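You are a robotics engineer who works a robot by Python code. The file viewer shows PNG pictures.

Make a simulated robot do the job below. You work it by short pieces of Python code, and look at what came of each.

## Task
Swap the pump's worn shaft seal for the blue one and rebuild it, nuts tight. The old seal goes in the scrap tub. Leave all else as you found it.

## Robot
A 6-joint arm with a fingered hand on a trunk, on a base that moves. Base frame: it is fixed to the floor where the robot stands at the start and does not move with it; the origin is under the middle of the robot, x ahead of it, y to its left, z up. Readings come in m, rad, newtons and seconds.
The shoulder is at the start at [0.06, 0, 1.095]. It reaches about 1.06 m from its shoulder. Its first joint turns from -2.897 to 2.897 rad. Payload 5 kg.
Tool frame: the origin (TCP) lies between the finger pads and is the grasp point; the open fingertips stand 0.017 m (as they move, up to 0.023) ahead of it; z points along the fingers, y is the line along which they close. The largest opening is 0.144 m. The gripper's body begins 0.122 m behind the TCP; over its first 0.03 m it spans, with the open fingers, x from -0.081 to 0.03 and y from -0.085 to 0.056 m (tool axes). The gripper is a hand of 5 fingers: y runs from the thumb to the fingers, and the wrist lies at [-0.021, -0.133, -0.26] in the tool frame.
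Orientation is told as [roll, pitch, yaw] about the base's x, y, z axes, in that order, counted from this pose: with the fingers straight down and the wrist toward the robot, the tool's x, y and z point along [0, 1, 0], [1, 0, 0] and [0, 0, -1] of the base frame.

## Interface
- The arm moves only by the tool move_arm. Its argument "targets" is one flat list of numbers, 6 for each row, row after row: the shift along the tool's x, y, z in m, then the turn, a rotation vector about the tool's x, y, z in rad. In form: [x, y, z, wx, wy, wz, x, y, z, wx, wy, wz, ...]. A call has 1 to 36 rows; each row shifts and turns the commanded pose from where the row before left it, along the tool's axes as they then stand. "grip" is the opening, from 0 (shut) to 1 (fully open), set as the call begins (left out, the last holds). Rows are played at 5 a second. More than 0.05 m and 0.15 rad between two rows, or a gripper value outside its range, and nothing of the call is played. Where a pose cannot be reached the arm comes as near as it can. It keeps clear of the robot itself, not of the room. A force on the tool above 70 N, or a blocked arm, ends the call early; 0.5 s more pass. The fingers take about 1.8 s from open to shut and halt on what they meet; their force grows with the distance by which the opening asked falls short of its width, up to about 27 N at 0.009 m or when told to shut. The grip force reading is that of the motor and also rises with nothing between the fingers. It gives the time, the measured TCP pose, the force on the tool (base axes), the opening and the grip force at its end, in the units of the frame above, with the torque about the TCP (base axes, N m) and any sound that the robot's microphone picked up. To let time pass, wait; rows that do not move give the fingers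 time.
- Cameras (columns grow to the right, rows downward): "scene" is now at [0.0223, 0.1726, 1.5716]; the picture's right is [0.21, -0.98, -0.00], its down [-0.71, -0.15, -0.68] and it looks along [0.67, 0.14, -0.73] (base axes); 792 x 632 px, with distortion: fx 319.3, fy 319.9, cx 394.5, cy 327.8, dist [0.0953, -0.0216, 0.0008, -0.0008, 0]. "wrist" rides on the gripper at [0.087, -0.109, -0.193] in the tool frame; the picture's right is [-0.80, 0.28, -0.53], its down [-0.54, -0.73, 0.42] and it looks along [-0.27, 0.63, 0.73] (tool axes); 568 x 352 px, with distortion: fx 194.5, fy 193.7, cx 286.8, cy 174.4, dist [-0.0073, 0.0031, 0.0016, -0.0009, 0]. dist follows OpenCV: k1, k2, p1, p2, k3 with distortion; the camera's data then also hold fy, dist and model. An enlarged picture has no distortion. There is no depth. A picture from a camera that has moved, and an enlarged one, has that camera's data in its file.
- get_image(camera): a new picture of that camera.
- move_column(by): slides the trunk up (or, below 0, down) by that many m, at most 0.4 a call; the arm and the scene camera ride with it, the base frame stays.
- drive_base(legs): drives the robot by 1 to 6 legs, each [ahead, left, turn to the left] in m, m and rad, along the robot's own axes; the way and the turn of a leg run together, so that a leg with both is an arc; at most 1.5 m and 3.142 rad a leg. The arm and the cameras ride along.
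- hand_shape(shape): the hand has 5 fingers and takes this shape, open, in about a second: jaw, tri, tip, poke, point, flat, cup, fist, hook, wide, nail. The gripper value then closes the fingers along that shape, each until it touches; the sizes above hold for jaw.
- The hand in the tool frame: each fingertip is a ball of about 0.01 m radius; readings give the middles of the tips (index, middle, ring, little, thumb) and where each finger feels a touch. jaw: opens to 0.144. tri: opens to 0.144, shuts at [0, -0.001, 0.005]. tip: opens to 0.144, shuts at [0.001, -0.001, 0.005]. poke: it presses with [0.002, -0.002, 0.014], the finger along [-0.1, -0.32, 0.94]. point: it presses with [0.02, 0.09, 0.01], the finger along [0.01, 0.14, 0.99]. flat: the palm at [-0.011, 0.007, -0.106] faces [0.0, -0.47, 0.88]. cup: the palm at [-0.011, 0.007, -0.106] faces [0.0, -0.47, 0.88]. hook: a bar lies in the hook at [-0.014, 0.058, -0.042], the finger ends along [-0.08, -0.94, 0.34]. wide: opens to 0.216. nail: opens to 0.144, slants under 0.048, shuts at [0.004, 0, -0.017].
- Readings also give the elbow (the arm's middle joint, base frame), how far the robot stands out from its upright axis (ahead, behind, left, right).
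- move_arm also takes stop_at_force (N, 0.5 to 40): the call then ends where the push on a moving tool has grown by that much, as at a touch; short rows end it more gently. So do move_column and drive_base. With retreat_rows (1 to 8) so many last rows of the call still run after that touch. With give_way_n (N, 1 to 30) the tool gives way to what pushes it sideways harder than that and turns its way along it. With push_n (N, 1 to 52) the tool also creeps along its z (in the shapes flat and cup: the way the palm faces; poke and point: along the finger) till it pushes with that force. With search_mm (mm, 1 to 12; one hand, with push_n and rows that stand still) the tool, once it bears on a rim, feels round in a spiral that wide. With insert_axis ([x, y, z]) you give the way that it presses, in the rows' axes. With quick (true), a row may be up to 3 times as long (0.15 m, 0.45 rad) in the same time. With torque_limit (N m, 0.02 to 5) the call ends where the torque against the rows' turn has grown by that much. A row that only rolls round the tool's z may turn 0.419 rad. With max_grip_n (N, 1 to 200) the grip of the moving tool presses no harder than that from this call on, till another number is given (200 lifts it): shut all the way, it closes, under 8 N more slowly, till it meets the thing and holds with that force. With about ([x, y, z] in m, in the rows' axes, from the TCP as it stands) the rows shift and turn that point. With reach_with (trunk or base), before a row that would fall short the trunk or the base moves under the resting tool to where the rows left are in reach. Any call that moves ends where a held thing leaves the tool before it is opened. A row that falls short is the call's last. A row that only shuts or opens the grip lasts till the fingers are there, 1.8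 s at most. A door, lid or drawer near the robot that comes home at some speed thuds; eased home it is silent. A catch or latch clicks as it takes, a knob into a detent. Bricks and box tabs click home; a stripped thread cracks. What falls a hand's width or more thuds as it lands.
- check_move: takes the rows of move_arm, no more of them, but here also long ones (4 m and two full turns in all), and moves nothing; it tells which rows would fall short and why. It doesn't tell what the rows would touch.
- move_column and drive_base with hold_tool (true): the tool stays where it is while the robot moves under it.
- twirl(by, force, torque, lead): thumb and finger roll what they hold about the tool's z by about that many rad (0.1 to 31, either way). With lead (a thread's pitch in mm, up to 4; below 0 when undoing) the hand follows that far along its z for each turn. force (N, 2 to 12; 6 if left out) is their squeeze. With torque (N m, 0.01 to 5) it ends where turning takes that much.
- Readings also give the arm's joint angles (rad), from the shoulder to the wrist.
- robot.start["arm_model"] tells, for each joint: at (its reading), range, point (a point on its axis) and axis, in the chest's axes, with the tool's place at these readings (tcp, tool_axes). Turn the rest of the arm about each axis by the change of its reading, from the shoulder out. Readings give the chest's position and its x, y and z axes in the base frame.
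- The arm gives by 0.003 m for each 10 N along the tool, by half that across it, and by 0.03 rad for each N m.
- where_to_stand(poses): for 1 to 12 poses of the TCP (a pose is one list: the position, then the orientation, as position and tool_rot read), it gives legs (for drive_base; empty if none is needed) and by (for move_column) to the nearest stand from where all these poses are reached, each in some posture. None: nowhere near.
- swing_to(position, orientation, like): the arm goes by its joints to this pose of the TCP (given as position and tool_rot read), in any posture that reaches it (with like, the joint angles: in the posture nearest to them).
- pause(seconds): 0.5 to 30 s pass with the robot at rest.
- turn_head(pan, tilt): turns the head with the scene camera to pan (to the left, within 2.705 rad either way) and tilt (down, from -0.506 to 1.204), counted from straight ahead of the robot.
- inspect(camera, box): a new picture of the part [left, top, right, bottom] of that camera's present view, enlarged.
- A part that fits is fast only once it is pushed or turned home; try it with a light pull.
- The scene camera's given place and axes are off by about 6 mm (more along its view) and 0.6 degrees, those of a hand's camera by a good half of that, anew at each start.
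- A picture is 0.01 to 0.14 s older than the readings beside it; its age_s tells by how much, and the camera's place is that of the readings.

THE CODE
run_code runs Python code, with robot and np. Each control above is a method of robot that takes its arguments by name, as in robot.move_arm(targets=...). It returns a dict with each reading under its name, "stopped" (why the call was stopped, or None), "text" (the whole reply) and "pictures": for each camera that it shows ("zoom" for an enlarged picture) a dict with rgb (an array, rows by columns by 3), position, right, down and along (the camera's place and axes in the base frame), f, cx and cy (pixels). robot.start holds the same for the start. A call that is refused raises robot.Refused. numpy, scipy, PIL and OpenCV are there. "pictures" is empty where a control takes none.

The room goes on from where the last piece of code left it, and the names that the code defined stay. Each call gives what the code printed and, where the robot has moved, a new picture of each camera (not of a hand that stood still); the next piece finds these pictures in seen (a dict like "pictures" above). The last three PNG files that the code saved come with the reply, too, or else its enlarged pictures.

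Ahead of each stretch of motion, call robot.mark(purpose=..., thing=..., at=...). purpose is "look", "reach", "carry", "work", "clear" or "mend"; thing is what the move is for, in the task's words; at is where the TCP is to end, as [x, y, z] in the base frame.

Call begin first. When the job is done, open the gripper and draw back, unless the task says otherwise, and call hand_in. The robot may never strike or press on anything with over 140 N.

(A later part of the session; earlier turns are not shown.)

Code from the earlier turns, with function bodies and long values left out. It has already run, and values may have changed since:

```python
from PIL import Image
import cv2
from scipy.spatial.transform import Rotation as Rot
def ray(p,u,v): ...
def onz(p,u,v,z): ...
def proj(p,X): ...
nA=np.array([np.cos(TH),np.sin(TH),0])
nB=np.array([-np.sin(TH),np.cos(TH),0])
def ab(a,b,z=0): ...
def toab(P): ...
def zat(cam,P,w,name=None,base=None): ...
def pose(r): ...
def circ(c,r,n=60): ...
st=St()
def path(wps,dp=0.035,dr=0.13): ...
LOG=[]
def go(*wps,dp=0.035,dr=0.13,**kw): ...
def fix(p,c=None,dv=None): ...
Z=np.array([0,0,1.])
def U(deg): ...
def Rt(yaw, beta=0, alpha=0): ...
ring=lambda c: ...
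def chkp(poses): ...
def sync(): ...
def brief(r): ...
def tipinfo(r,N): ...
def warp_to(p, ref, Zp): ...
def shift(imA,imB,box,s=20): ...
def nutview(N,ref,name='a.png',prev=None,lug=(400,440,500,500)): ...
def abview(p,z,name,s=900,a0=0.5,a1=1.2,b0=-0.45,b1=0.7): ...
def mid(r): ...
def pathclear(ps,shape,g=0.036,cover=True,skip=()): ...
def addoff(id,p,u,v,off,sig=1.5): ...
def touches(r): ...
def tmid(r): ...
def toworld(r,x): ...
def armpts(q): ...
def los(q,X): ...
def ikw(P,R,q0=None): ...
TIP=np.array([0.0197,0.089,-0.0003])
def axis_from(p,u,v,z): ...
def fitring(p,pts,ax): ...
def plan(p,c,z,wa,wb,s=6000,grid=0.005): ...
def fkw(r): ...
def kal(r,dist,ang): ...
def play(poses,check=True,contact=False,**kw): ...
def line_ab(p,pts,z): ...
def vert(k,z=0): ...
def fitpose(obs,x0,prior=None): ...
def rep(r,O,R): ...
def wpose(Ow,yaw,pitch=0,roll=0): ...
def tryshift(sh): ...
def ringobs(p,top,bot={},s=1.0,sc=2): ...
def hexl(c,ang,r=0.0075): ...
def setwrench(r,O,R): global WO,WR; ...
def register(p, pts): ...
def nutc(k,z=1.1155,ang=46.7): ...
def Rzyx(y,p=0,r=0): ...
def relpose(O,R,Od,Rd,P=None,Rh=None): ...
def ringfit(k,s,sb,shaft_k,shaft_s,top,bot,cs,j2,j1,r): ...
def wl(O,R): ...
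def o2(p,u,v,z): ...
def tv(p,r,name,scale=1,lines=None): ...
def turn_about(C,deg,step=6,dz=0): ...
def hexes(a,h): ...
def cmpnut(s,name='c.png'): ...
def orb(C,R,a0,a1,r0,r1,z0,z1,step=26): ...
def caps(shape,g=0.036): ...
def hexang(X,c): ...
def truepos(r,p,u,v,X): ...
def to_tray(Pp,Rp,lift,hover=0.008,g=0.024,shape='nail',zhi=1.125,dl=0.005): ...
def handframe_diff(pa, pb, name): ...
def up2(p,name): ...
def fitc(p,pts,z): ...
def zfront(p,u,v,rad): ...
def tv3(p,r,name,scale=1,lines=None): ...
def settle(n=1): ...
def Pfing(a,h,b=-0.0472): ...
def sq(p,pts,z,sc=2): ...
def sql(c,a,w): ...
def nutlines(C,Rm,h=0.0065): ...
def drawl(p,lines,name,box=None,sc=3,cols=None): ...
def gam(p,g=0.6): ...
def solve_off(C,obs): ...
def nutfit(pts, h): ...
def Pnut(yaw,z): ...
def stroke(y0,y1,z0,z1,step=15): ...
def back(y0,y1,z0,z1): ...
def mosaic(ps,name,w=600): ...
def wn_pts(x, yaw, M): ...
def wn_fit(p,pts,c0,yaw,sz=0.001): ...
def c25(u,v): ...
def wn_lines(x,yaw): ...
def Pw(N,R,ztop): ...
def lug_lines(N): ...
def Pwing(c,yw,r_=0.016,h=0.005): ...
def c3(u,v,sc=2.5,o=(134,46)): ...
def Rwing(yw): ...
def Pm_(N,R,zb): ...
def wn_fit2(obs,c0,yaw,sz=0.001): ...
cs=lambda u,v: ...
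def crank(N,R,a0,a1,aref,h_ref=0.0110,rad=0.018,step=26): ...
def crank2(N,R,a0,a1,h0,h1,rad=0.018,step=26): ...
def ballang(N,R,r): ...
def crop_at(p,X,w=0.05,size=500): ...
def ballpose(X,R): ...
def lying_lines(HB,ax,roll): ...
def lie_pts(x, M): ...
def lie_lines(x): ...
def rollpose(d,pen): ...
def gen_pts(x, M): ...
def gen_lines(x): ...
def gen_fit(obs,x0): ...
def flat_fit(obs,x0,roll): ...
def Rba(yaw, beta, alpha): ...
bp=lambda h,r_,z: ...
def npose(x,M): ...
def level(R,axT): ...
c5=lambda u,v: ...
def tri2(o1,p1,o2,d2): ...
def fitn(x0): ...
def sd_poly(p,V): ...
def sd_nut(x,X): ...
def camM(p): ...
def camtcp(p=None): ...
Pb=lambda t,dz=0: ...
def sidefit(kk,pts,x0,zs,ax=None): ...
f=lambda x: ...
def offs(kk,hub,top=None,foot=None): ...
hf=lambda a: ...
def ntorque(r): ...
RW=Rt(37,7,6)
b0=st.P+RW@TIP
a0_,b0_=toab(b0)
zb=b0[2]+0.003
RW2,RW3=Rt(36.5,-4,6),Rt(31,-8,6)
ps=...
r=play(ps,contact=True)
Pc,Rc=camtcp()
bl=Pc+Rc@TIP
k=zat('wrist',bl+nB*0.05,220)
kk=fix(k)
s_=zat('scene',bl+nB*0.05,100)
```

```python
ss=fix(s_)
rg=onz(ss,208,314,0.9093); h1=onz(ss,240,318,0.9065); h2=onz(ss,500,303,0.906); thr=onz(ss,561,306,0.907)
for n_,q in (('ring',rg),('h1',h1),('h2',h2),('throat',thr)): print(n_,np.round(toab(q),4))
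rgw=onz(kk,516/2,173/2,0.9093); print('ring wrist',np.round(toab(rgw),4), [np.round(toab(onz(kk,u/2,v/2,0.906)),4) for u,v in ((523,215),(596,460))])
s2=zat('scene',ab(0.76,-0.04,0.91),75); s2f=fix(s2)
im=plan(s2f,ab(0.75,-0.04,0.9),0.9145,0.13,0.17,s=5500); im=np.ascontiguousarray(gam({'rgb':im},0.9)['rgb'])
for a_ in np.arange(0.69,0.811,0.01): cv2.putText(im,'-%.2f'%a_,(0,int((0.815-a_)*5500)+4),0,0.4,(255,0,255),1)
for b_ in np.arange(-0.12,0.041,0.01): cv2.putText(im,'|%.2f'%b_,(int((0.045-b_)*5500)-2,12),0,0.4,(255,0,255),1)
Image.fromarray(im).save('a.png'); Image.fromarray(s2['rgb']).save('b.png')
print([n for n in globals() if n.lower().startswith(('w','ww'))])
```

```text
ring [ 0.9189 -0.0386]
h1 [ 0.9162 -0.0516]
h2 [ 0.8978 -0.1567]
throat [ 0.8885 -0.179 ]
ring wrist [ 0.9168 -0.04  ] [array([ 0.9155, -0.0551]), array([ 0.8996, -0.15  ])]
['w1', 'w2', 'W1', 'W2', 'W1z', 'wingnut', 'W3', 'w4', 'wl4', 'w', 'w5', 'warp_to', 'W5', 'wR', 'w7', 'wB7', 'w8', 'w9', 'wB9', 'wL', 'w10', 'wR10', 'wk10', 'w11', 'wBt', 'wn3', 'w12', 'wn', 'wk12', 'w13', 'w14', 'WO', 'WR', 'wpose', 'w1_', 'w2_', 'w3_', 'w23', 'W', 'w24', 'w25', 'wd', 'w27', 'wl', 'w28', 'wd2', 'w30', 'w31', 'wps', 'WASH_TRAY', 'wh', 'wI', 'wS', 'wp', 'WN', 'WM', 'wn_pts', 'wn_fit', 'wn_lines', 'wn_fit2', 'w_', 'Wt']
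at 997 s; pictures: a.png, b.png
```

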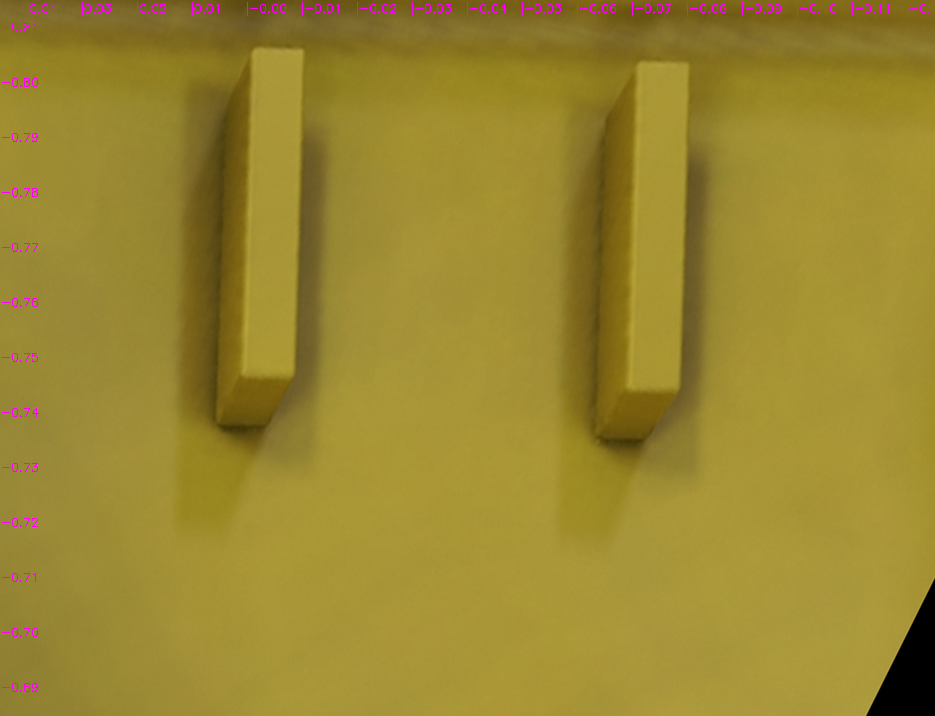

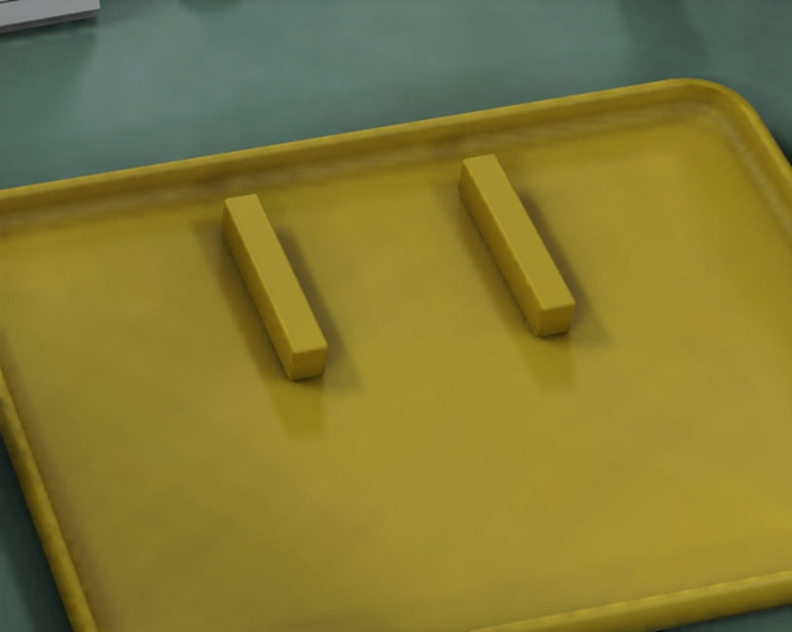

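```python
for L in LOG:
    if L['shape']=='nail' and L['time']<800:
        t=[l for l in L['text'].split('\n') if l.startswith('touch')]
        print(L['time'],np.round(toab(np.array(L['position'])),4),L['position'][2],np.degrees(L['tool_rot']).round(0),L['finger_gap'],L['grasp_force'],L['ft_force'],t[0][7:] if t else '')
```

```text
0.0024, -0.0088, -0.0102]]
192.0 [ 0.7084 -0.0581] 0.9209 [ -0.   0. -17.] 0.0048 5.1 [-0.4, -0.1, -1.0] [[0.0025, 0.0047, -0.0091], -, -, -, [0.002, -0.0092, -0.0072]]
192.9 [ 0.7089 -0.0582] 0.9213 [ -0.   0. -17.] 0.0048 4.7 [0.1, -0.2, -1.0] [[0.0015, 0.0044, -0.0089], -, -, -, [0.0017, -0.0096, -0.008]]
194.0 [ 0.7089 -0.0571] 0.933 [  0.  -0. -17.] 0.0048 4.9 [-0.4, -0.8, -1.4] [[0.0031, 0.0052, -0.0085], -, -, -, [0.0012, -0.0086, -0.0078]]
198.4 [0.7433 0.1428] 1.1238 [ 11.   2. -14.] 0.0026 5.0 [-0.3, 0.1, -0.8] [[0.0034, 0.0044, -0.0051], -, -, -, [0.0021, -0.0083, -0.0097]]
200.4 [0.7454 0.1439] 1.1154 [  8.  -9. -13.] 0.0028 4.9 [-0.6, -0.6, -0.7] [[0.003, 0.0053, -0.0059], -, -, -, [0.0024, -0.0084, -0.0088]]
202.3 [0.7422 0.1436] 1.1057 [  9.  -7. -13.] 0.003 8.0 [-0.3, -0.8, -0.4] [[0.0014, 0.005, -0.0075], -, -, -, [0.0022, -0.0087, -0.0067]]
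204.2 [0.7429 0.1431] 1.1049 [  9.   4. -12.] 0.002 21.7 [-0.9, 0.6, -0.8] [[0.002, 0.0039, -0.0077], -, -, -, [0.0036, -0.0083, -0.0063]]
205.5 [0.7426 0.1427] 1.1112 [  6.   7. -13.] 0.0001 26.7 [-0.3, -0.4, -1.6] [[0.0029, 0.002, -0.009], -, -, -, [0.0008, -0.0102, -0.0058]]
209.6 [0.8263 0.1436] 1.0568 [  5.  11. -13.] 0.0001 26.8 [-0.4, 0.4, -0.9] [[0.0063, -0.0014, -0.0139], -, -, -, [0.004, -0.0085, -0.0054]]
210.8 [0.8242 0.1424] 1.052 [ 5. 11. -7.] 0.0001 26.5 [-0.3, 0.6, -0.7] [[0.006, -0.0015, -0.014], -, -, -, [0.0034, -0.0096, -0.0056]]
212.4 [0.825  0.1427] 1.0441 [ 5. 12. -7.] 0.0001 27.3 [-0.7, -0.1, 0.0] [[0.0065, -0.0018, -0.0143], -, -, -, [0.0035, -0.009, -0.005]]
214.2 [0.825  0.1428] 1.0441 [ 5. 12. -7.] 0.0301 0.0 [0.8, -0.4, -0.4] 
215.8 [0.8237 0.1162] 1.0892 [-0.  0. -6.] 0.0301 0.1 [0.2, 0.3, 0.3] 
251.3 [0.7452 0.2335] 1.1178 [ 0.  0. 17.] 0.0216 0.1 [0.4, 0.1, 1.1] 
252.7 [0.7467 0.2326] 1.1043 [ 0.  0. 17.] 0.0216 0.1 [0.3, 0.3, 1.3] 
254.6 [0.7478 0.232 ] 1.1046 [ 0.  0. 17.] 0.0047 11.3 [2.4, -0.7, 2.5] [[0.0018, 0.005, -0.008], -, -, -, [-0.0001, -0.0077, -0.0068]]
255.7 [0.7473 0.2335] 1.1055 [ 0. -1. 28.] 0.0043 20.1 [0.6, -1.4, 3.3] [[0.0003, 0.0051, -0.0082], -, -, -, [0.0002, -0.0077, -0.0072]]
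256.7 [0.747  0.2348] 1.1057 [-0.  0. 40.] 0.0032 23.5 [-0.1, -1.8, 1.9] [[0.0009, 0.0052, -0.0088], -, -, -, [-0.0001, -0.0098, -0.0066]]
257.5 [0.7484 0.2355] 1.1067 [-0. -0. 52.] 0.0031 23.8 [-0.2, -0.5, 1.7] [[0.0006, 0.005, -0.0076], -, -, -, [-0.0003, -0.0086, -0.0065]]
292.6 [0.7434 0.2346] 1.1122 [-1. -1.  5.] 0.0 5.5 [-0.9, -0.2, 0.7] 
293.7 [0.744  0.2358] 1.1337 [-0.  0. 10.] 0.0 17.8 [0.9, -0.2, -0.3] 
327.7 [0.7463 0.2354] 1.1196 [ 0. -0. 60.] 0.0296 0.1 [0.5, -1.2, 0.8] 
329.7 [0.745  0.2341] 1.1105 [-0.  0. 30.] 0.0231 0.0 [0.0, -0.9, 0.5] 
331.8 [0.7453 0.2344] 1.1109 [-0.  0. 30.] 0.0067 6.2 [2.4, 0.8, 0.9] [[0.0006, 0.005, -0.0078], -, -, -, [-0.0013, -0.0077, -0.0076]]
332.7 [0.7443 0.2341] 1.1118 [-0.  0. 30.] 0.0066 6.1 [0.6, 0.8, -0.5] [[-0.0012, 0.0064, -0.0077], -, -, -, [-0.0015, -0.0072, -0.0065]]
337.7 [0.7871 0.0412] 0.9113 [ 0. -0. 17.] 0.0065 5.7 [-1.3, -0.3, -0.9] [[-0.0014, 0.0042, -0.0083], -, -, -, [-0.0022, -0.0076, -0.0072]]
339.3 [0.7885 0.0427] 0.9011 [-0. -1. 17.] 0.0069 6.2 [0.6, 0.2, -0.6] [[-0.0003, 0.0056, -0.0083], -, -, -, [-0.0029, -0.0083, -0.0074]]
341.2 [0.7885 0.0421] 0.9017 [-0. -1. 17.] 0.0268 0.1 [-0.2, 0.3, 1.9] [[0.0016, 0.0389, -0.0114], -, -, -, -]
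342.3 [0.7877 0.0399] 0.9227 [-0. -1. 17.] 0.0268 0.1 [0.8, 0.0, -0.3] 
345.7 [0.7452 0.2382] 1.1113 [-0.  0. 30.] 0.0313 0.1 [0.5, 0.1, -0.3] 
346.9 [0.7429 0.2374] 1.0995 [ 0.  0. 30.] 0.0313 0.1 [0.3, -0.4, 0.0] 
349.2 [0.7433 0.2369] 1.0997 [ 0.  0. 30.] 0.0148 4.7 [0.6, 0.8, 0.7] [[0.0021, 0.0097, -0.0081], -, -, -, [-0.0024, -0.0125, -0.0071]]
354.7 [0.7283 0.0327] 0.9076 [ 0.  0. 17.] 0.0132 3.0 [0.1, 0.3, 0.0] [[-0.0009, 0.0083, -0.0069], -, -, -, [-0.0012, -0.0132, -0.0065]]
356.3 [0.7283 0.0327] 0.9005 [ 0.  0. 17.] 0.0139 2.7 [-0.3, 0.3, -0.2] [[-0.0017, 0.0092, -0.0078], -, -, -, [-0.0035, -0.0128, -0.0079]]
358.1 [0.7285 0.0327] 0.9006 [ 0.  0. 17.] 0.033 0.1 [0.1, -0.4, -0.2] 
359.4 [0.7298 0.0321] 0.9443 [ 0.  0. 17.] 0.033 0.1 [-0.4, 0.0, -0.9] 
512.0 [0.7273 0.0291] 0.9156 [ 0.  0. 17.] 0.0346 0.0 [-0.9, 0.0, -0.2] 
514.0 [0.7283 0.0301] 0.8984 [ 0.  0. 17.] 0.0342 0.0 [0.7, -0.5, 2.1] [[0.0082, 0.0218, -0.005], -, -, -, -]
516.4 [0.728  0.0304] 0.8982 [-0.  0. 17.] 0.0161 4.6 [-0.1, 0.7, 2.3] [[0.0012, 0.0086, -0.0107], -, -, -, [0.0003, -0.0133, -0.009]]
518.6 [0.7272 0.0313] 0.9169 [-0.  0. 17.] 0.0154 5.1 [0.2, 0.9, -0.5] [[-0.0002, 0.009, -0.009], -, -, -, [-0.0006, -0.0125, -0.0082]]
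523.1 [0.7441 0.2391] 1.1148 [-0.  0. 40.] 0.0151 5.2 [0.7, -0.2, 0.6] [[0.0002, 0.009, -0.0075], -, -, -, [-0.0025, -0.0128, -0.0077]]
525.9 [0.7449 0.2358] 1.098 [-0. -0. 40.] 0.0151 4.8 [0.3, 0.3, 0.8] [[0.001, 0.0092, -0.0089], -, -, -, [0.0002, -0.0115, -0.0079]]
527.8 [0.7448 0.2359] 1.0978 [-0. -0. 40.] 0.0319 0.1 [0.1, 0.8, 0.2] 
529.1 [0.746  0.2362] 1.1225 [-0. -0. 40.] 0.0319 0.1 [0.3, 0.4, -0.1] 
533.2 [0.7885 0.0429] 0.9125 [-0.  0. 21.] 0.0199 0.0 [-1.8, 0.4, -0.8] 
534.3 [0.7871 0.0418] 0.9052 [-0.  0. 21.] 0.0199 0.2 [-0.3, -0.9, 0.2] 
536.0 [0.7858 0.0467] 0.902 [-0. -0. 21.] 0.02 0.1 [0.3, 0.7, 0.7] 
537.0 [0.7853 0.0447] 0.9015 [-0. -0. 21.] 0.0201 0.0 [-0.1, 0.3, 0.6] 
538.7 [0.7862 0.0427] 0.9016 [-0. -0. 21.] 0.0147 0.2 [-1.0, -0.1, 3.1] [[-0.0019, 0.045, -0.0191], -, -, -, -]
540.8 [0.7853 0.0436] 0.899 [-0.  0. 21.] 0.0051 5.6 [0.2, -0.1, 0.5] [[-0.0006, 0.0058, -0.0077], -, -, -, [-0.0018, -0.0063, -0.0077]]
546.4 [0.7431 0.2368] 1.119 [-0.  0. 48.] 0.0049 5.6 [0.4, 0.2, 0.3] [[-0.0009, 0.0061, -0.007], -, -, -, [-0.0024, -0.0073, -0.0073]]
548.4 [0.744  0.2361] 1.1111 [-0.  0. 48.] 0.0048 5.8 [0.4, -0.8, 0.7] [[-0.0017, 0.0058, -0.0066], -, -, -, [-0.0026, -0.007, -0.0067]]
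549.7 [0.7408 0.2387] 1.1119 [-0.  0. 48.] 0.0047 6.1 [0.8, -1.2, -0.5] [[-0.0009, 0.0064, -0.0078], -, -, -, [-0.0025, -0.0073, -0.0072]]
551.1 [0.7403 0.2377] 1.1107 [-0.  0. 48.] 0.0045 5.8 [1.3, 0.2, -0.5] [[-0.001, 0.0062, -0.0073], -, -, -, [-0.0016, -0.0067, -0.0069]]
553.8 [0.7465 0.2375] 1.1109 [  0.  -1. -48.] 0.0049 6.2 [-2.7, -0.3, 2.4] [[-0.0021, 0.0062, -0.0071], -, -, -, [-0.0003, -0.0088, -0.0065]]
559.1 [0.7043 0.1357] 1.1492 [-0. -0. 50.] 0.0245 0.1 [0.1, -0.4, 0.2] 
595.0 [0.7428 0.2341] 1.11 [ -0.   0. 105.] 0.0261 0.0 [-0.4, -0.2, -0.5] 
596.3 [0.743  0.2336] 1.1087 [ -0.   0. 105.] 0.0074 6.7 [1.1, -0.9, 0.9] [[-0.0017, 0.0082, -0.0076], -, -, -, [-0.0012, -0.0048, -0.0075]]
600.7 [0.7445 0.2334] 1.1092 [   1.   -0. -135.] 0.0043 11.7 [-3.6, 1.6, 2.1] [[-0.002, 0.0059, -0.0056], -, -, -, [-0.0019, -0.0063, -0.0069]]
606.3 [0.7442 0.2338] 1.1078 [ -0.   0. 105.] 0.0306 0.0 [-0.3, -0.1, 0.3] 
613.0 [0.7451 0.2348] 1.1091 [   0.    0. -135.] 0.0063 11.9 [-2.2, 1.0, 3.2] [[-0.0025, 0.0055, -0.0078], -, -, -, [-0.0028, -0.0061, -0.0075]]
618.8 [0.7442 0.2337] 1.1072 [ -0.   0. 105.] 0.0299 0.0 [-0.6, -0.3, -0.6] 
625.5 [0.7458 0.2347] 1.1082 [   1.    0. -135.] 0.0042 12.0 [-4.5, 3.9, 2.0] [[-0.0006, 0.0066, -0.0076], -, -, -, [-0.0013, -0.0064, -0.0059]]
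631.7 [0.744  0.2334] 1.1062 [  0.  -0. 105.] 0.0304 0.1 [-0.6, 0.2, 0.3] 
640.6 [0.7447 0.2352] 1.105 [   0.    0. -130.] 0.0047 23.9 [0.6, 6.5, 3.1] [[-0.0021, 0.0074, -0.0069], -, -, -, [-0.0014, -0.0074, -0.0081]]
642.4 [0.7444 0.2348] 1.105 [   1.   -0. -152.] 0.0047 23.9 [0.8, 5.9, 4.3] [[-0.0022, 0.0071, -0.0069], -, -, -, [0.0018, -0.0066, -0.0073]]
648.1 [0.745  0.2348] 1.1048 [-0. -0. 35.] 0.0302 0.2 [0.1, -0.5, 0.7] 
650.0 [0.7465 0.2352] 1.1067 [-0. -0. 35.] 0.0041 27.3 [4.7, -0.7, 1.8] [[-0.0006, 0.0047, -0.0067], -, -, -, [-0.0016, -0.008, -0.0069]]
652.1 [0.7453 0.2367] 1.1065 [ 0. -0.  8.] 0.0026 26.2 [1.4, 3.4, 2.0] [[-0.0009, 0.0052, -0.0064], -, -, -, [0.0013, -0.009, -0.0071]]
653.5 [0.7449 0.2366] 1.1066 [ 0. -0. -8.] 0.0028 27.5 [2.3, 5.3, 3.9] [[-0.0014, 0.0042, -0.006], -, -, -, [-0.0008, -0.0083, -0.0059]]
658.3 [0.7528 0.2599] 1.1664 [ 0. -0. 22.] 0.0354 0.0 [0.6, -0.1, 1.4]
at 997 s; pictures: none, as the robot has not moved
```

```python
for L in LOG:
    if 168<L['time']<222:
        t=[l for l in L['text'].split('\n') if l.startswith('touch')]
        print(L['time'],L['shape'],np.round(toab(np.array(L['position'])),4),L['position'][2],np.degrees(L['tool_rot']).round(0),L['finger_gap'],L['grasp_force'],L['ft_force'],t[0][7:] if t else '')
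```

```text
169.0 tri [0.8682 0.532 ] 0.9992 [-0. -0. 35.] 0.0725 0.1 [0.5, 0.4, 0.5] 
172.9 tri [0.7305 0.1297] 1.1796 [ 0. -0. 10.] 0.0726 0.1 [-0.2, -0.5, 0.3] 
176.8 nail [ 0.6753 -0.0531] 0.9478 [ -0.   0. -15.] 0.0253 0.0 [-1.0, 0.3, -0.1] 
178.3 nail [ 0.7039 -0.0462] 0.952 [  0. -11. -15.] 0.0716 0.0 [-0.1, 0.6, -0.2] 
180.4 nail [ 0.7058 -0.0463] 0.9297 [  0. -11. -15.] 0.0716 0.0 [0.7, -0.4, 1.1] [-, -, -, -, [0.0037, -0.0512, 0.0159]]
182.5 nail [ 0.7407 -0.0445] 0.9307 [  0. -11. -15.] 0.0711 0.0 [-0.7, 1.0, 1.3] [-, -, -, -, [-0.002, -0.0428, 0.0132]]
183.7 nail [ 0.7064 -0.0488] 0.9392 [  0.  -0. -15.] 0.0715 0.0 [0.7, -0.5, 0.3] 
185.2 nail [ 0.7095 -0.0563] 0.9201 [ -0.   0. -16.] 0.0271 3.1 [0.0, 0.4, -0.1] 
187.6 nail [ 0.7089 -0.0566] 0.899 [ -0.   0. -17.] 0.0256 0.0 [-0.5, 0.1, -0.1] [[0.0084, 0.0169, -0.0053], -, -, -, -]
189.8 nail [ 0.7093 -0.0565] 0.8986 [ -0.   0. -17.] 0.0064 5.4 [-0.1, 0.3, 5.4] [[0.0031, 0.0048, -0.0085], -, -, -, [0.0026, -0.0085, -0.0099]]
190.5 nail [ 0.7092 -0.0564] 0.8986 [ -0.   0. -17.] 0.0064 4.5 [-0.9, 0.6, 3.8] [[0.003, 0.0047, -0.0094], -, -, -, [0.0024, -0.0088, -0.0102]]
192.0 nail [ 0.7084 -0.0581] 0.9209 [ -0.   0. -17.] 0.0048 5.1 [-0.4, -0.1, -1.0] [[0.0025, 0.0047, -0.0091], -, -, -, [0.002, -0.0092, -0.0072]]
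192.9 nail [ 0.7089 -0.0582] 0.9213 [ -0.   0. -17.] 0.0048 4.7 [0.1, -0.2, -1.0] [[0.0015, 0.0044, -0.0089], -, -, -, [0.0017, -0.0096, -0.008]]
194.0 nail [ 0.7089 -0.0571] 0.933 [  0.  -0. -17.] 0.0048 4.9 [-0.4, -0.8, -1.4] [[0.0031, 0.0052, -0.0085], -, -, -, [0.0012, -0.0086, -0.0078]]
198.4 nail [0.7433 0.1428] 1.1238 [ 11.   2. -14.] 0.0026 5.0 [-0.3, 0.1, -0.8] [[0.0034, 0.0044, -0.0051], -, -, -, [0.0021, -0.0083, -0.0097]]
200.4 nail [0.7454 0.1439] 1.1154 [  8.  -9. -13.] 0.0028 4.9 [-0.6, -0.6, -0.7] [[0.003, 0.0053, -0.0059], -, -, -, [0.0024, -0.0084, -0.0088]]
202.3 nail [0.7422 0.1436] 1.1057 [  9.  -7. -13.] 0.003 8.0 [-0.3, -0.8, -0.4] [[0.0014, 0.005, -0.0075], -, -, -, [0.0022, -0.0087, -0.0067]]
204.2 nail [0.7429 0.1431] 1.1049 [  9.   4. -12.] 0.002 21.7 [-0.9, 0.6, -0.8] [[0.002, 0.0039, -0.0077], -, -, -, [0.0036, -0.0083, -0.0063]]
205.5 nail [0.7426 0.1427] 1.1112 [  6.   7. -13.] 0.0001 26.7 [-0.3, -0.4, -1.6] [[0.0029, 0.002, -0.009], -, -, -, [0.0008, -0.0102, -0.0058]]
209.6 nail [0.8263 0.1436] 1.0568 [  5.  11. -13.] 0.0001 26.8 [-0.4, 0.4, -0.9] [[0.0063, -0.0014, -0.0139], -, -, -, [0.004, -0.0085, -0.0054]]
210.8 nail [0.8242 0.1424] 1.052 [ 5. 11. -7.] 0.0001 26.5 [-0.3, 0.6, -0.7] [[0.006, -0.0015, -0.014], -, -, -, [0.0034, -0.0096, -0.0056]]
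212.4 nail [0.825  0.1427] 1.0441 [ 5. 12. -7.] 0.0001 27.3 [-0.7, -0.1, 0.0] [[0.0065, -0.0018, -0.0143], -, -, -, [0.0035, -0.009, -0.005]]
214.2 nail [0.825  0.1428] 1.0441 [ 5. 12. -7.] 0.0301 0.0 [0.8, -0.4, -0.4] 
215.8 nail [0.8237 0.1162] 1.0892 [-0.  0. -6.] 0.0301 0.1 [0.2, 0.3, 0.3] 
218.9 tri [0.8249 0.1143] 1.0765 [-0. -0. -6.] 0.0241 0.3 [-0.5, -0.5, -0.6] 
220.5 tri [0.8279 0.1158] 1.058 [-0. -0. -6.] 0.0216 0.0 [0.6, -0.1, 0.0]
at 997 s; pictures: none, as the robot has not moved
```

```python
wdir=80.1-13.1; Cw=ab(0.9172,-0.0398,0.9043)-0.080*U(wdir); print(np.round(toab(Cw),4))
Rw=Rt(wdir-90,0,0); PIN=np.array([0.002,-0.002,-0.009]); Pw=np.r_[(Cw-Rw@PIN)[:2],0.8945]
robot.mark(purpose='reach',thing='dropped wrench',at=[float(x) for x in Pw])
ps=path([(st.P+Z*0.02,None,0.01),(Pw+Z*0.075,Rw)]); print(chkp(ps),pathclear(ps[2:],'point'))
r=play(ps); brief(r)
r=robot.hand_shape(shape='nail'); st.r=r
r=go((Pw+Z*0.035,Rw,0.006),(Pw+Z*0.018,Rw,0.004),grip=0.026/0.144); brief(r)
Pc,Rc=camtcp(); print((Pc-st.P).round(4),(pose(r)[0]-st.P).round(4))
def wr_lines(Cw,wdir,zt=0.9065):
    u=U(wdir); v=U(wdir+90); C=np.r_[Cw[:2],zt]
    return [[C+0.068*u+0.005*v,C-0.05*u+0.0075*v],[C+0.068*u-0.005*v,C-0.05*u-0.0075*v],circ(C+0.08*u+Z*0.0027,0.0102),[C-0.01*v,C+0.01*v]]
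k=zat('wrist',Cw+0.02*U(wdir),170); kk=fix(k); drawl(gam(kk,0.7),wr_lines(Cw,wdir),'a.png',(34,0,534,352),sc=1.5)
s_=zat('scene',Cw,80); ss=fix(s_); drawl(gam(ss,0.8),wr_lines(Cw,wdir),'b.png',(46,166,746,466),sc=1.1)
```

```text
[ 0.9034 -0.1186]
every row is in reach (0.0225, 'table')
t 1000.4 P [0.8549, -0.3197, 0.9639] rot [ -0.3  -0.2 -23.1] F [0.0, 0.3, -0.6] T [0.0, 0.01, 0.0] gap 0.0003 gf 0.1 stop None []
t 1004.0 P [0.8539, -0.3226, 0.9123] rot [  0.1  -0.1 -23. ] F [0.5, 0.3, 0.1] T [0.02, -0.04, -0.01] gap 0.0263 gf 0.1 stop None []
[ 0.0007  0.0007 -0.0007] [-0.0001  0.0001 -0.0001]
at 1004 s; pictures: scene, wrist, a.png, b.png
```

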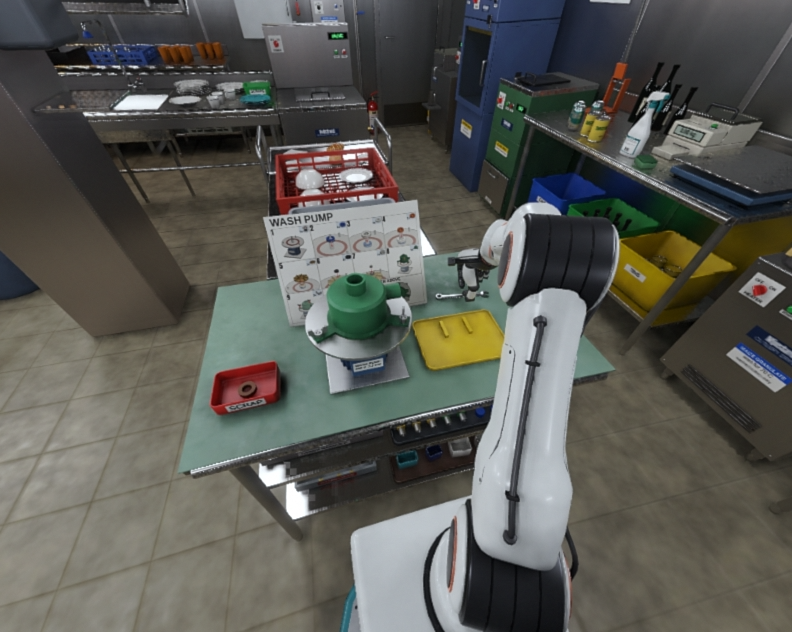

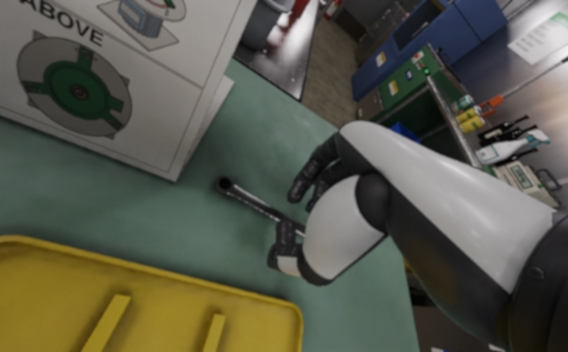

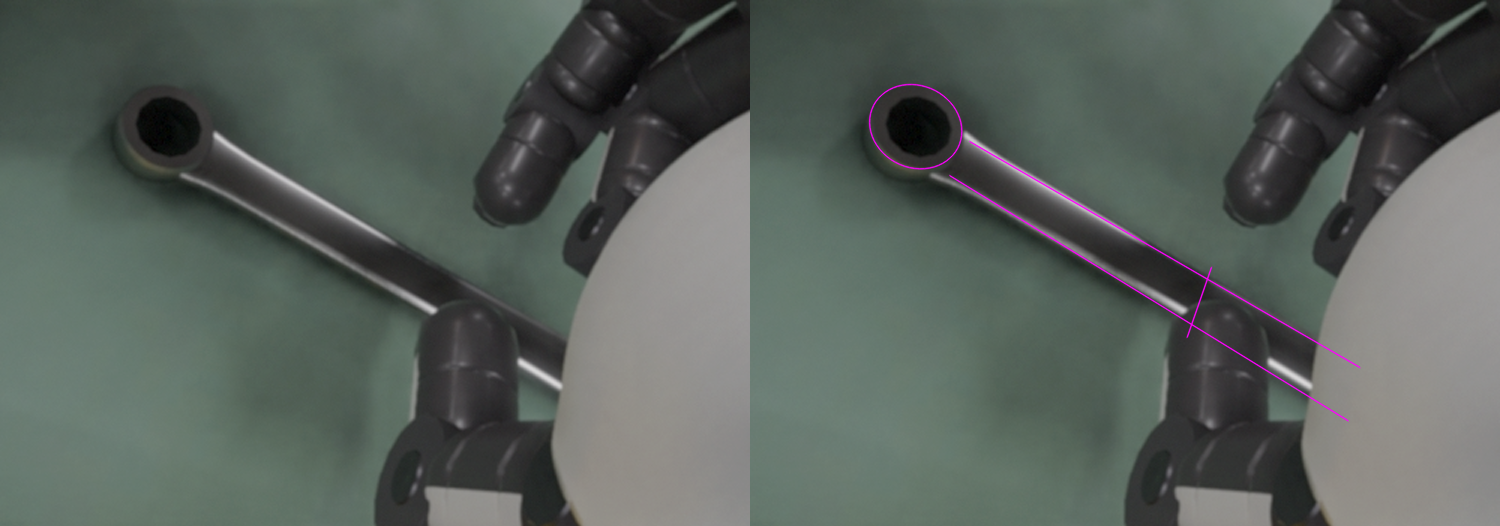

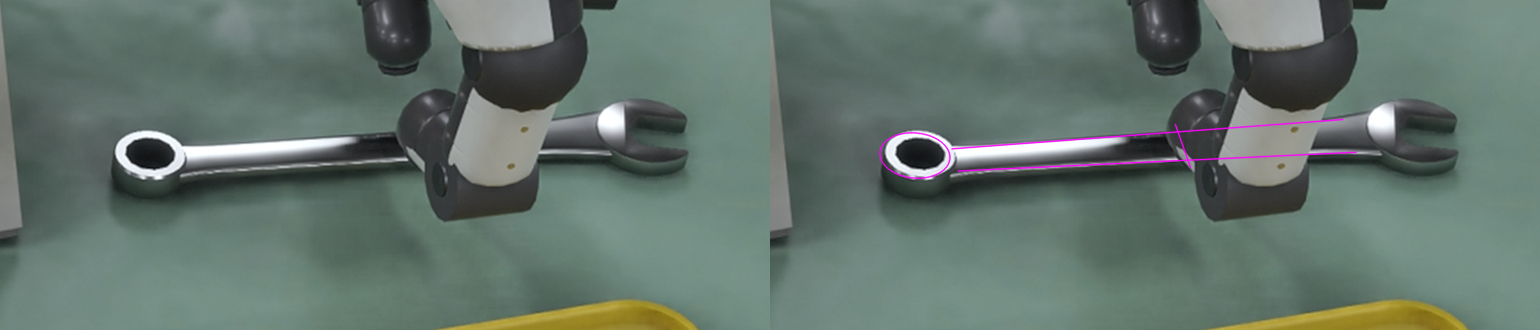

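```python
e=(Pc-st.P)*np.array([1,1,0])*0.5
r=go((Pw+Z*0.005-e,Rw,0.005),(Pw-Z*0.003-e,Rw,0.0013),contact=True,stop_at_force=2.0); brief(r)
r=play([(st.P,st.R)]*8,grip=0.0,max_grip_n=5,contact=True); brief(r); zT=pose(r)[0][2]
if 0.003<r['finger_gap']<0.009:
    robot.mark(purpose='carry',thing='dropped wrench',at=[float(x) for x in ab(0.742,-0.04,0.908)])
    r=go((st.P+Z*0.004,None,0.004),(st.P+Z*0.028,None,0.008),contact=True); brief(r)
Cw2=Cw+Z*(pose(r)[0][2]-zT)
k=zat('wrist',Cw2+0.02*U(wdir),170); kk=fix(k); drawl(gam(kk,0.7),wr_lines(Cw2,wdir,Cw2[2]+0.0022),'a.png',(34,0,534,352),sc=1.5)
s_=zat('scene',Cw2,80); ss=fix(s_); drawl(gam(ss,0.8),wr_lines(Cw2,wdir,Cw2[2]+0.0022),'b.png',(46,166,746,466),sc=1.1)
```

```text
t 1006.6 P [0.8543, -0.3251, 0.895] rot [  0.1  -0.2 -23. ] F [-0.3, 0.5, 2.2] T [0.01, -0.01, 0.03] gap 0.0256 gf 0.1 stop stopped in row 10: the force on the tool changed by as much as was asked; the commanded pose now lies on the row's line, as far along as the tool got ['touch: [[0.0088, 0.0167, -0.0046], -, -, -, -]', "stopped in row 10: the force on the tool changed by as much as was asked; the commanded pose now lies on the row's line, as far along as the tool got"]
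t 1009.3 P [0.8546, -0.3243, 0.8944] rot [  0.1  -0.1 -23. ] F [0.8, -0.5, 2.8] T [0.04, 0.0, 0.0] gap 0.0062 gf 4.9 stop None ['mean force: [0.55, -0.34, 2.39]', 'touch: [[0.0028, 0.0048, -0.0096], -, -, -, [0.002, -0.0094, -0.0106]]']
t 1011.0 P [0.8537, -0.3241, 0.9215] rot [  0.1  -0.1 -23. ] F [-0.1, -0.2, 0.0] T [0.0, -0.02, 0.02] gap 0.0054 gf 5.3 stop None ['touch: [[0.0016, 0.0039, -0.0087], -, -, -, [0.0041, -0.0085, -0.0086]]']
at 1011 s; pictures: scene, wrist, a.png, b.png
```

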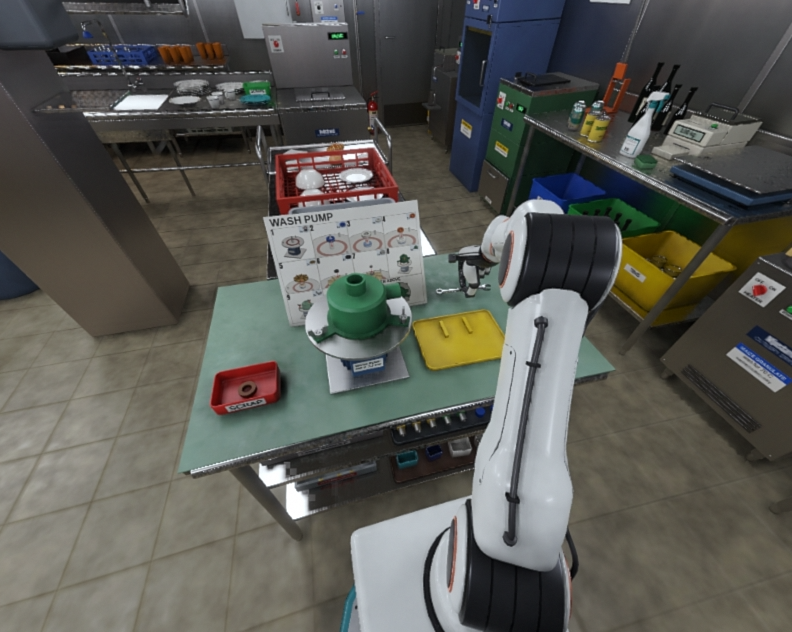

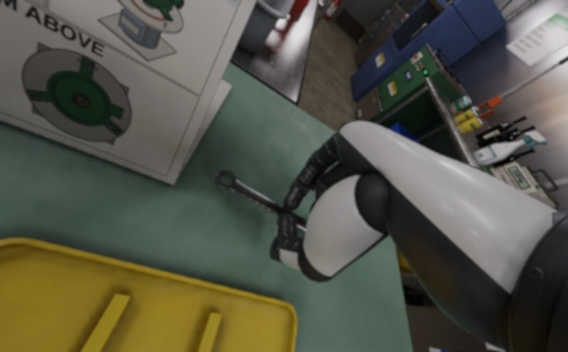

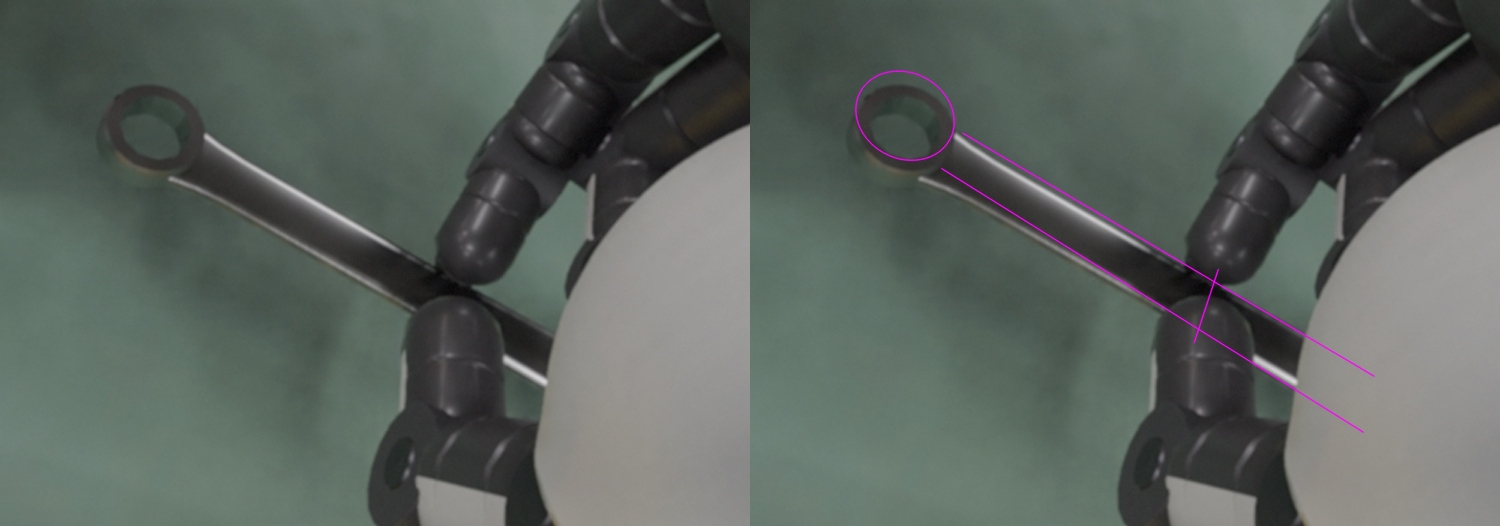

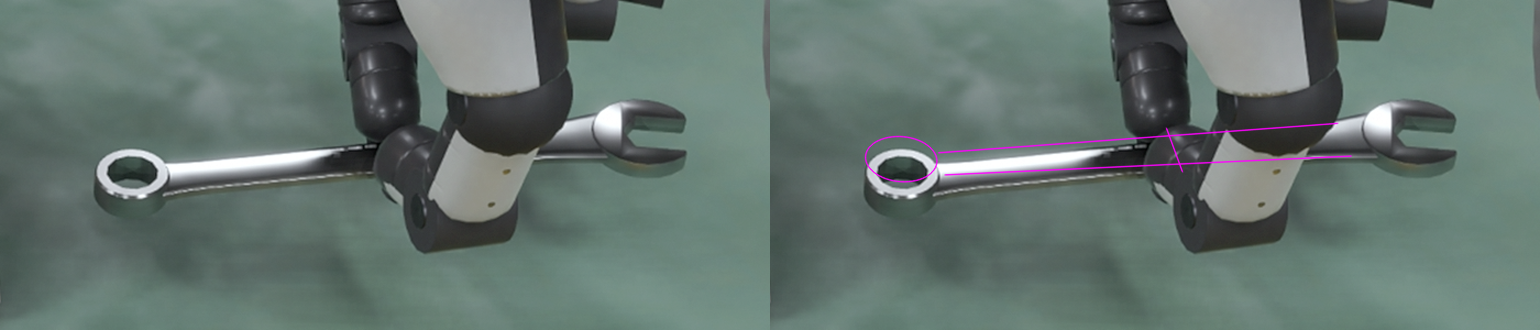

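```python
wd2=88-13.1; Rr=Rt(wd2-90-1,0,0); Cr=ab(0.7400,-0.041,0.9255); PIN=np.array([0.0028,-0.0023,-0.0086])
Pr=Cr-Rr@PIN
ps=path([(np.r_[(st.P[:2]*0.8+Pr[:2]*0.2),0.926],Rt(-21,0,0),0.018),(np.r_[(st.P[:2]*0.15+Pr[:2]*0.85),0.925],Rr,0.022),(Pr+Z*0.002,Rr,0.010),(Pr,Rr,0.002)])
print(len(ps),pathclear(ps,'nail',0.005))
r=play(ps); brief(r); Pc,Rc=camtcp(); print((Pc-st.P).round(4),(pose(r)[0]-st.P).round(4))
def rib_lines():
    L=[]
    for a_,b_ in ((0.745,-0.005),(0.7425,-0.075)):
        c_=ab(a_,b_,0.9148); u=U(-2-13.1); v=U(88-13.1); L.append([c_+0.06*u+0.0046*v,c_+0.0046*v,c_-0.0046*v,c_+0.06*u-0.0046*v])
    return L
Cw2=Pc+Rc@PIN
k=zat('wrist',Cw2+0.025*U(wd2),170); kk=fix(k); drawl(gam(kk,0.7),wr_lines(Cw2,wd2,Cw2[2]+0.0022)+rib_lines(),'a.png',(34,0,534,352),sc=1.5)
s_=zat('scene',Cw2,90); ss=fix(s_); drawl(gam(ss,0.8),wr_lines(Cw2,wd2,Cw2[2]+0.0022)+rib_lines(),'b.png',(46,116,746,516),sc=1.1)
```

```text
14 (0.0224, 'table')
t 1014.1 P [0.7127, -0.2121, 0.9172] rot [  0.    0.2 -16. ] F [-0.6, -0.7, -0.5] T [-0.03, -0.02, -0.01] gap 0.0048 gf 4.9 stop None ['touch: [[0.0013, 0.0046, -0.0095], -, -, -, [0.0046, -0.009, -0.0083]]']
[-0.0013 -0.001  -0.0018] [-0.     -0.0001  0.    ]
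at 1014 s; pictures: scene, wrist, a.png, b.png
```

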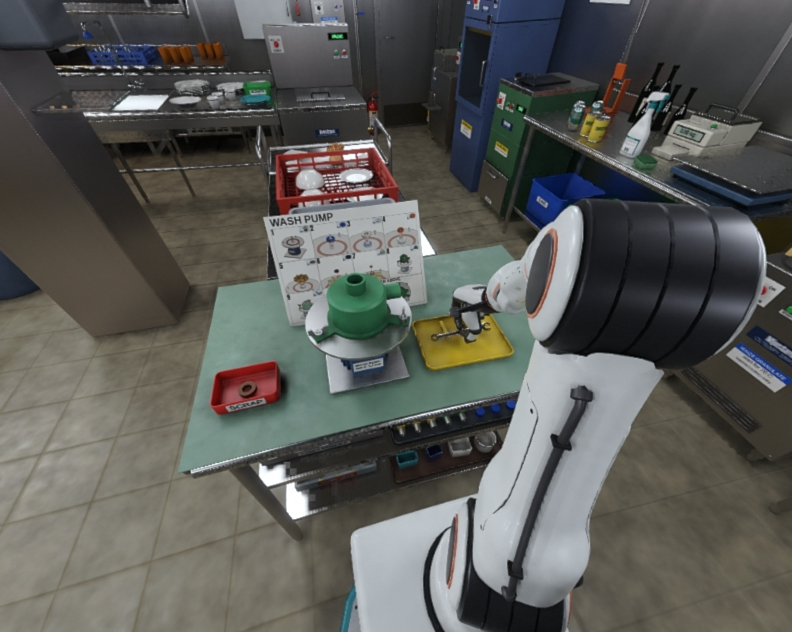

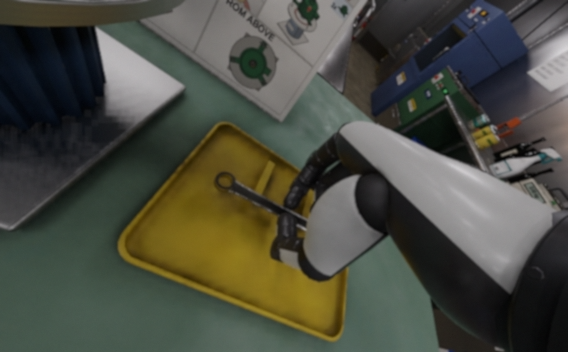

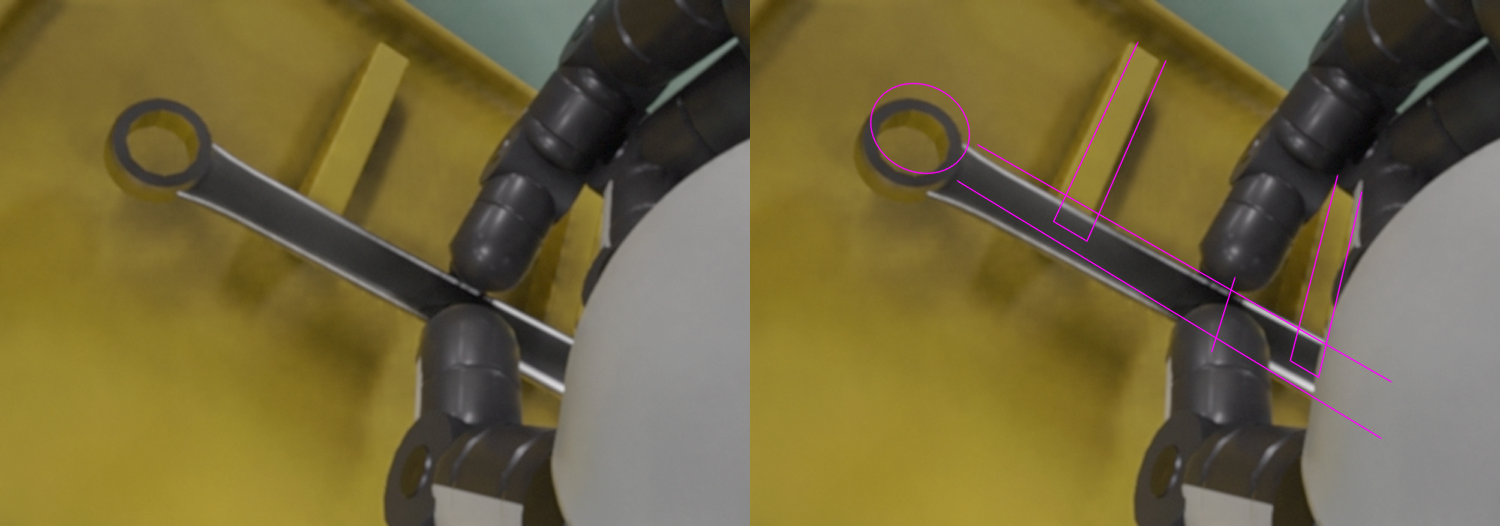

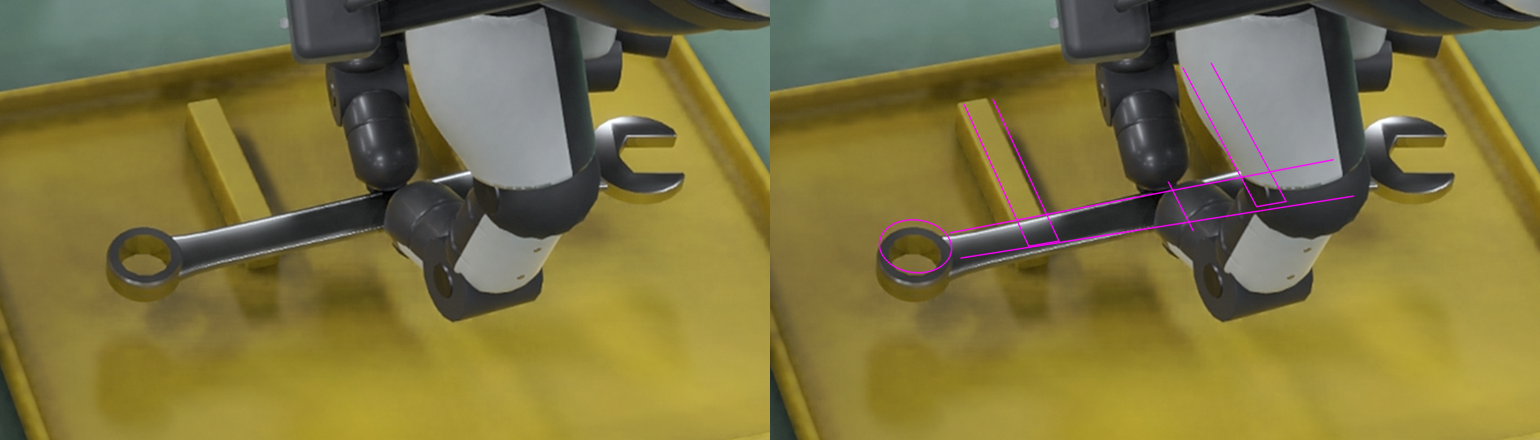

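```python
cw=lambda u,v:(34+(u+.5)/1.5-.5,(v+.5)/1.5-.5); cs=lambda u,v:(46+(u+.5)/1.1-.5,116+(v+.5)/1.1-.5)
def triang(obs):
    A_=np.zeros((3,3)); b_=np.zeros(3)
    for p,uv in obs:
        o,d=ray(p,*uv); d=d/np.linalg.norm(d); M=np.eye(3)-np.outer(d,d); A_+=M; b_+=M@o
    X=np.linalg.solve(A_,b_); return X,[np.round(proj(p,X)[0]-uv,1) for p,uv in obs]
X,res=triang([(kk,cw(167.5,142)),(ss,cs(148,255.5))]); print('ring',np.round(toab(X),4),X[2].round(4),res)
for z in (0.924,0.926,0.928): print(z,'w',np.round(toab(onz(kk,*cw(167.5,142),z)),4),'s',np.round(toab(onz(ss,*cs(148,255.5),z)),4))
print('pinch',np.round(toab(Cw2),4),Cw2[2])
for z in (0.926,0.928,0.930): print(z,'throat',np.round(toab(onz(ss,*cs(620+5,156+1.5),z)),4),'handle mid w',np.round(toab(onz(kk,*cw(400+6.5,279),z-0.001)),4),np.round(toab(onz(kk,*cw(548+6.5,356),z-0.001)),4))
```

```text
ring [0.7404 0.0357] 0.9257 [array([-0.1, -0.9]), array([0.7, 0.5])]
0.924 w [0.7411 0.0355] s [0.7421 0.0352]
0.926 w [0.74   0.0356] s [0.7405 0.036 ]
0.928 w [0.7389 0.0357] s [0.7388 0.0367]
pinch [ 0.7391 -0.0433] 0.9239896208250625
0.926 throat [ 0.7409 -0.1114] handle mid w [ 0.7392 -0.0253] [ 0.7401 -0.068 ]
0.928 throat [ 0.7393 -0.1102] handle mid w [ 0.7381 -0.0245] [ 0.739  -0.0667]
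0.93 throat [ 0.7376 -0.109 ] handle mid w [ 0.737  -0.0237] [ 0.7378 -0.0655]
at 1014 s; pictures: none, as the robot has not moved
```

```python
robot.mark(purpose='work',thing='dropped wrench (roll it right side up)',at=[float(x) for x in st.P-Z*0.013])
C0=st.P+st.R@PIN; Rr=Rot.from_euler('z',-3.2,degrees=True).as_matrix()@st.R; C1=C0+nA*0.0017
P1=C1-Rr@PIN
r=go((P1-Z*0.002,Rr,0.002),(P1-Z*0.0125,Rr,0.0013),dr=0.03,contact=True,stop_at_force=5); brief(r); Pc,Rc=camtcp(); print(Pc.round(4))
Cw2=Pc+Rc@PIN
k=zat('wrist',Cw2+0.025*U(wd2),170); kk=fix(k); drawl(gam(kk,0.7),rib_lines(),'a.png',(34,0,534,352),sc=1.5)
s_=zat('scene',Cw2,90); ss=fix(s_); Image.fromarray(gam(ss,0.8)['rgb'][116:516,46:746]).resize((1400,800),Image.BICUBIC).save('b.png')
```

```text
t 1016.8 P [0.7133, -0.2124, 0.9079] rot [  0.2   0.3 -19.3] F [0.0, 0.8, -0.3] T [0.03, -0.01, 0.05] gap 0.0049 gf 5.4 stop stopped in row 11: the force on the tool changed by as much as was asked; the commanded pose now lies on the row's line, as far along as the tool got ['touch: [[0.0026, 0.0031, -0.0112], -, -, -, [0.0027, -0.0089, -0.0078]]', "stopped in row 11: the force on the tool changed by as much as was asked; the commanded pose now lies on the row's line, as far along as the tool got"]
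[ 0.7126 -0.2138  0.9071]
at 1017 s; pictures: scene, wrist, a.png, b.png
```

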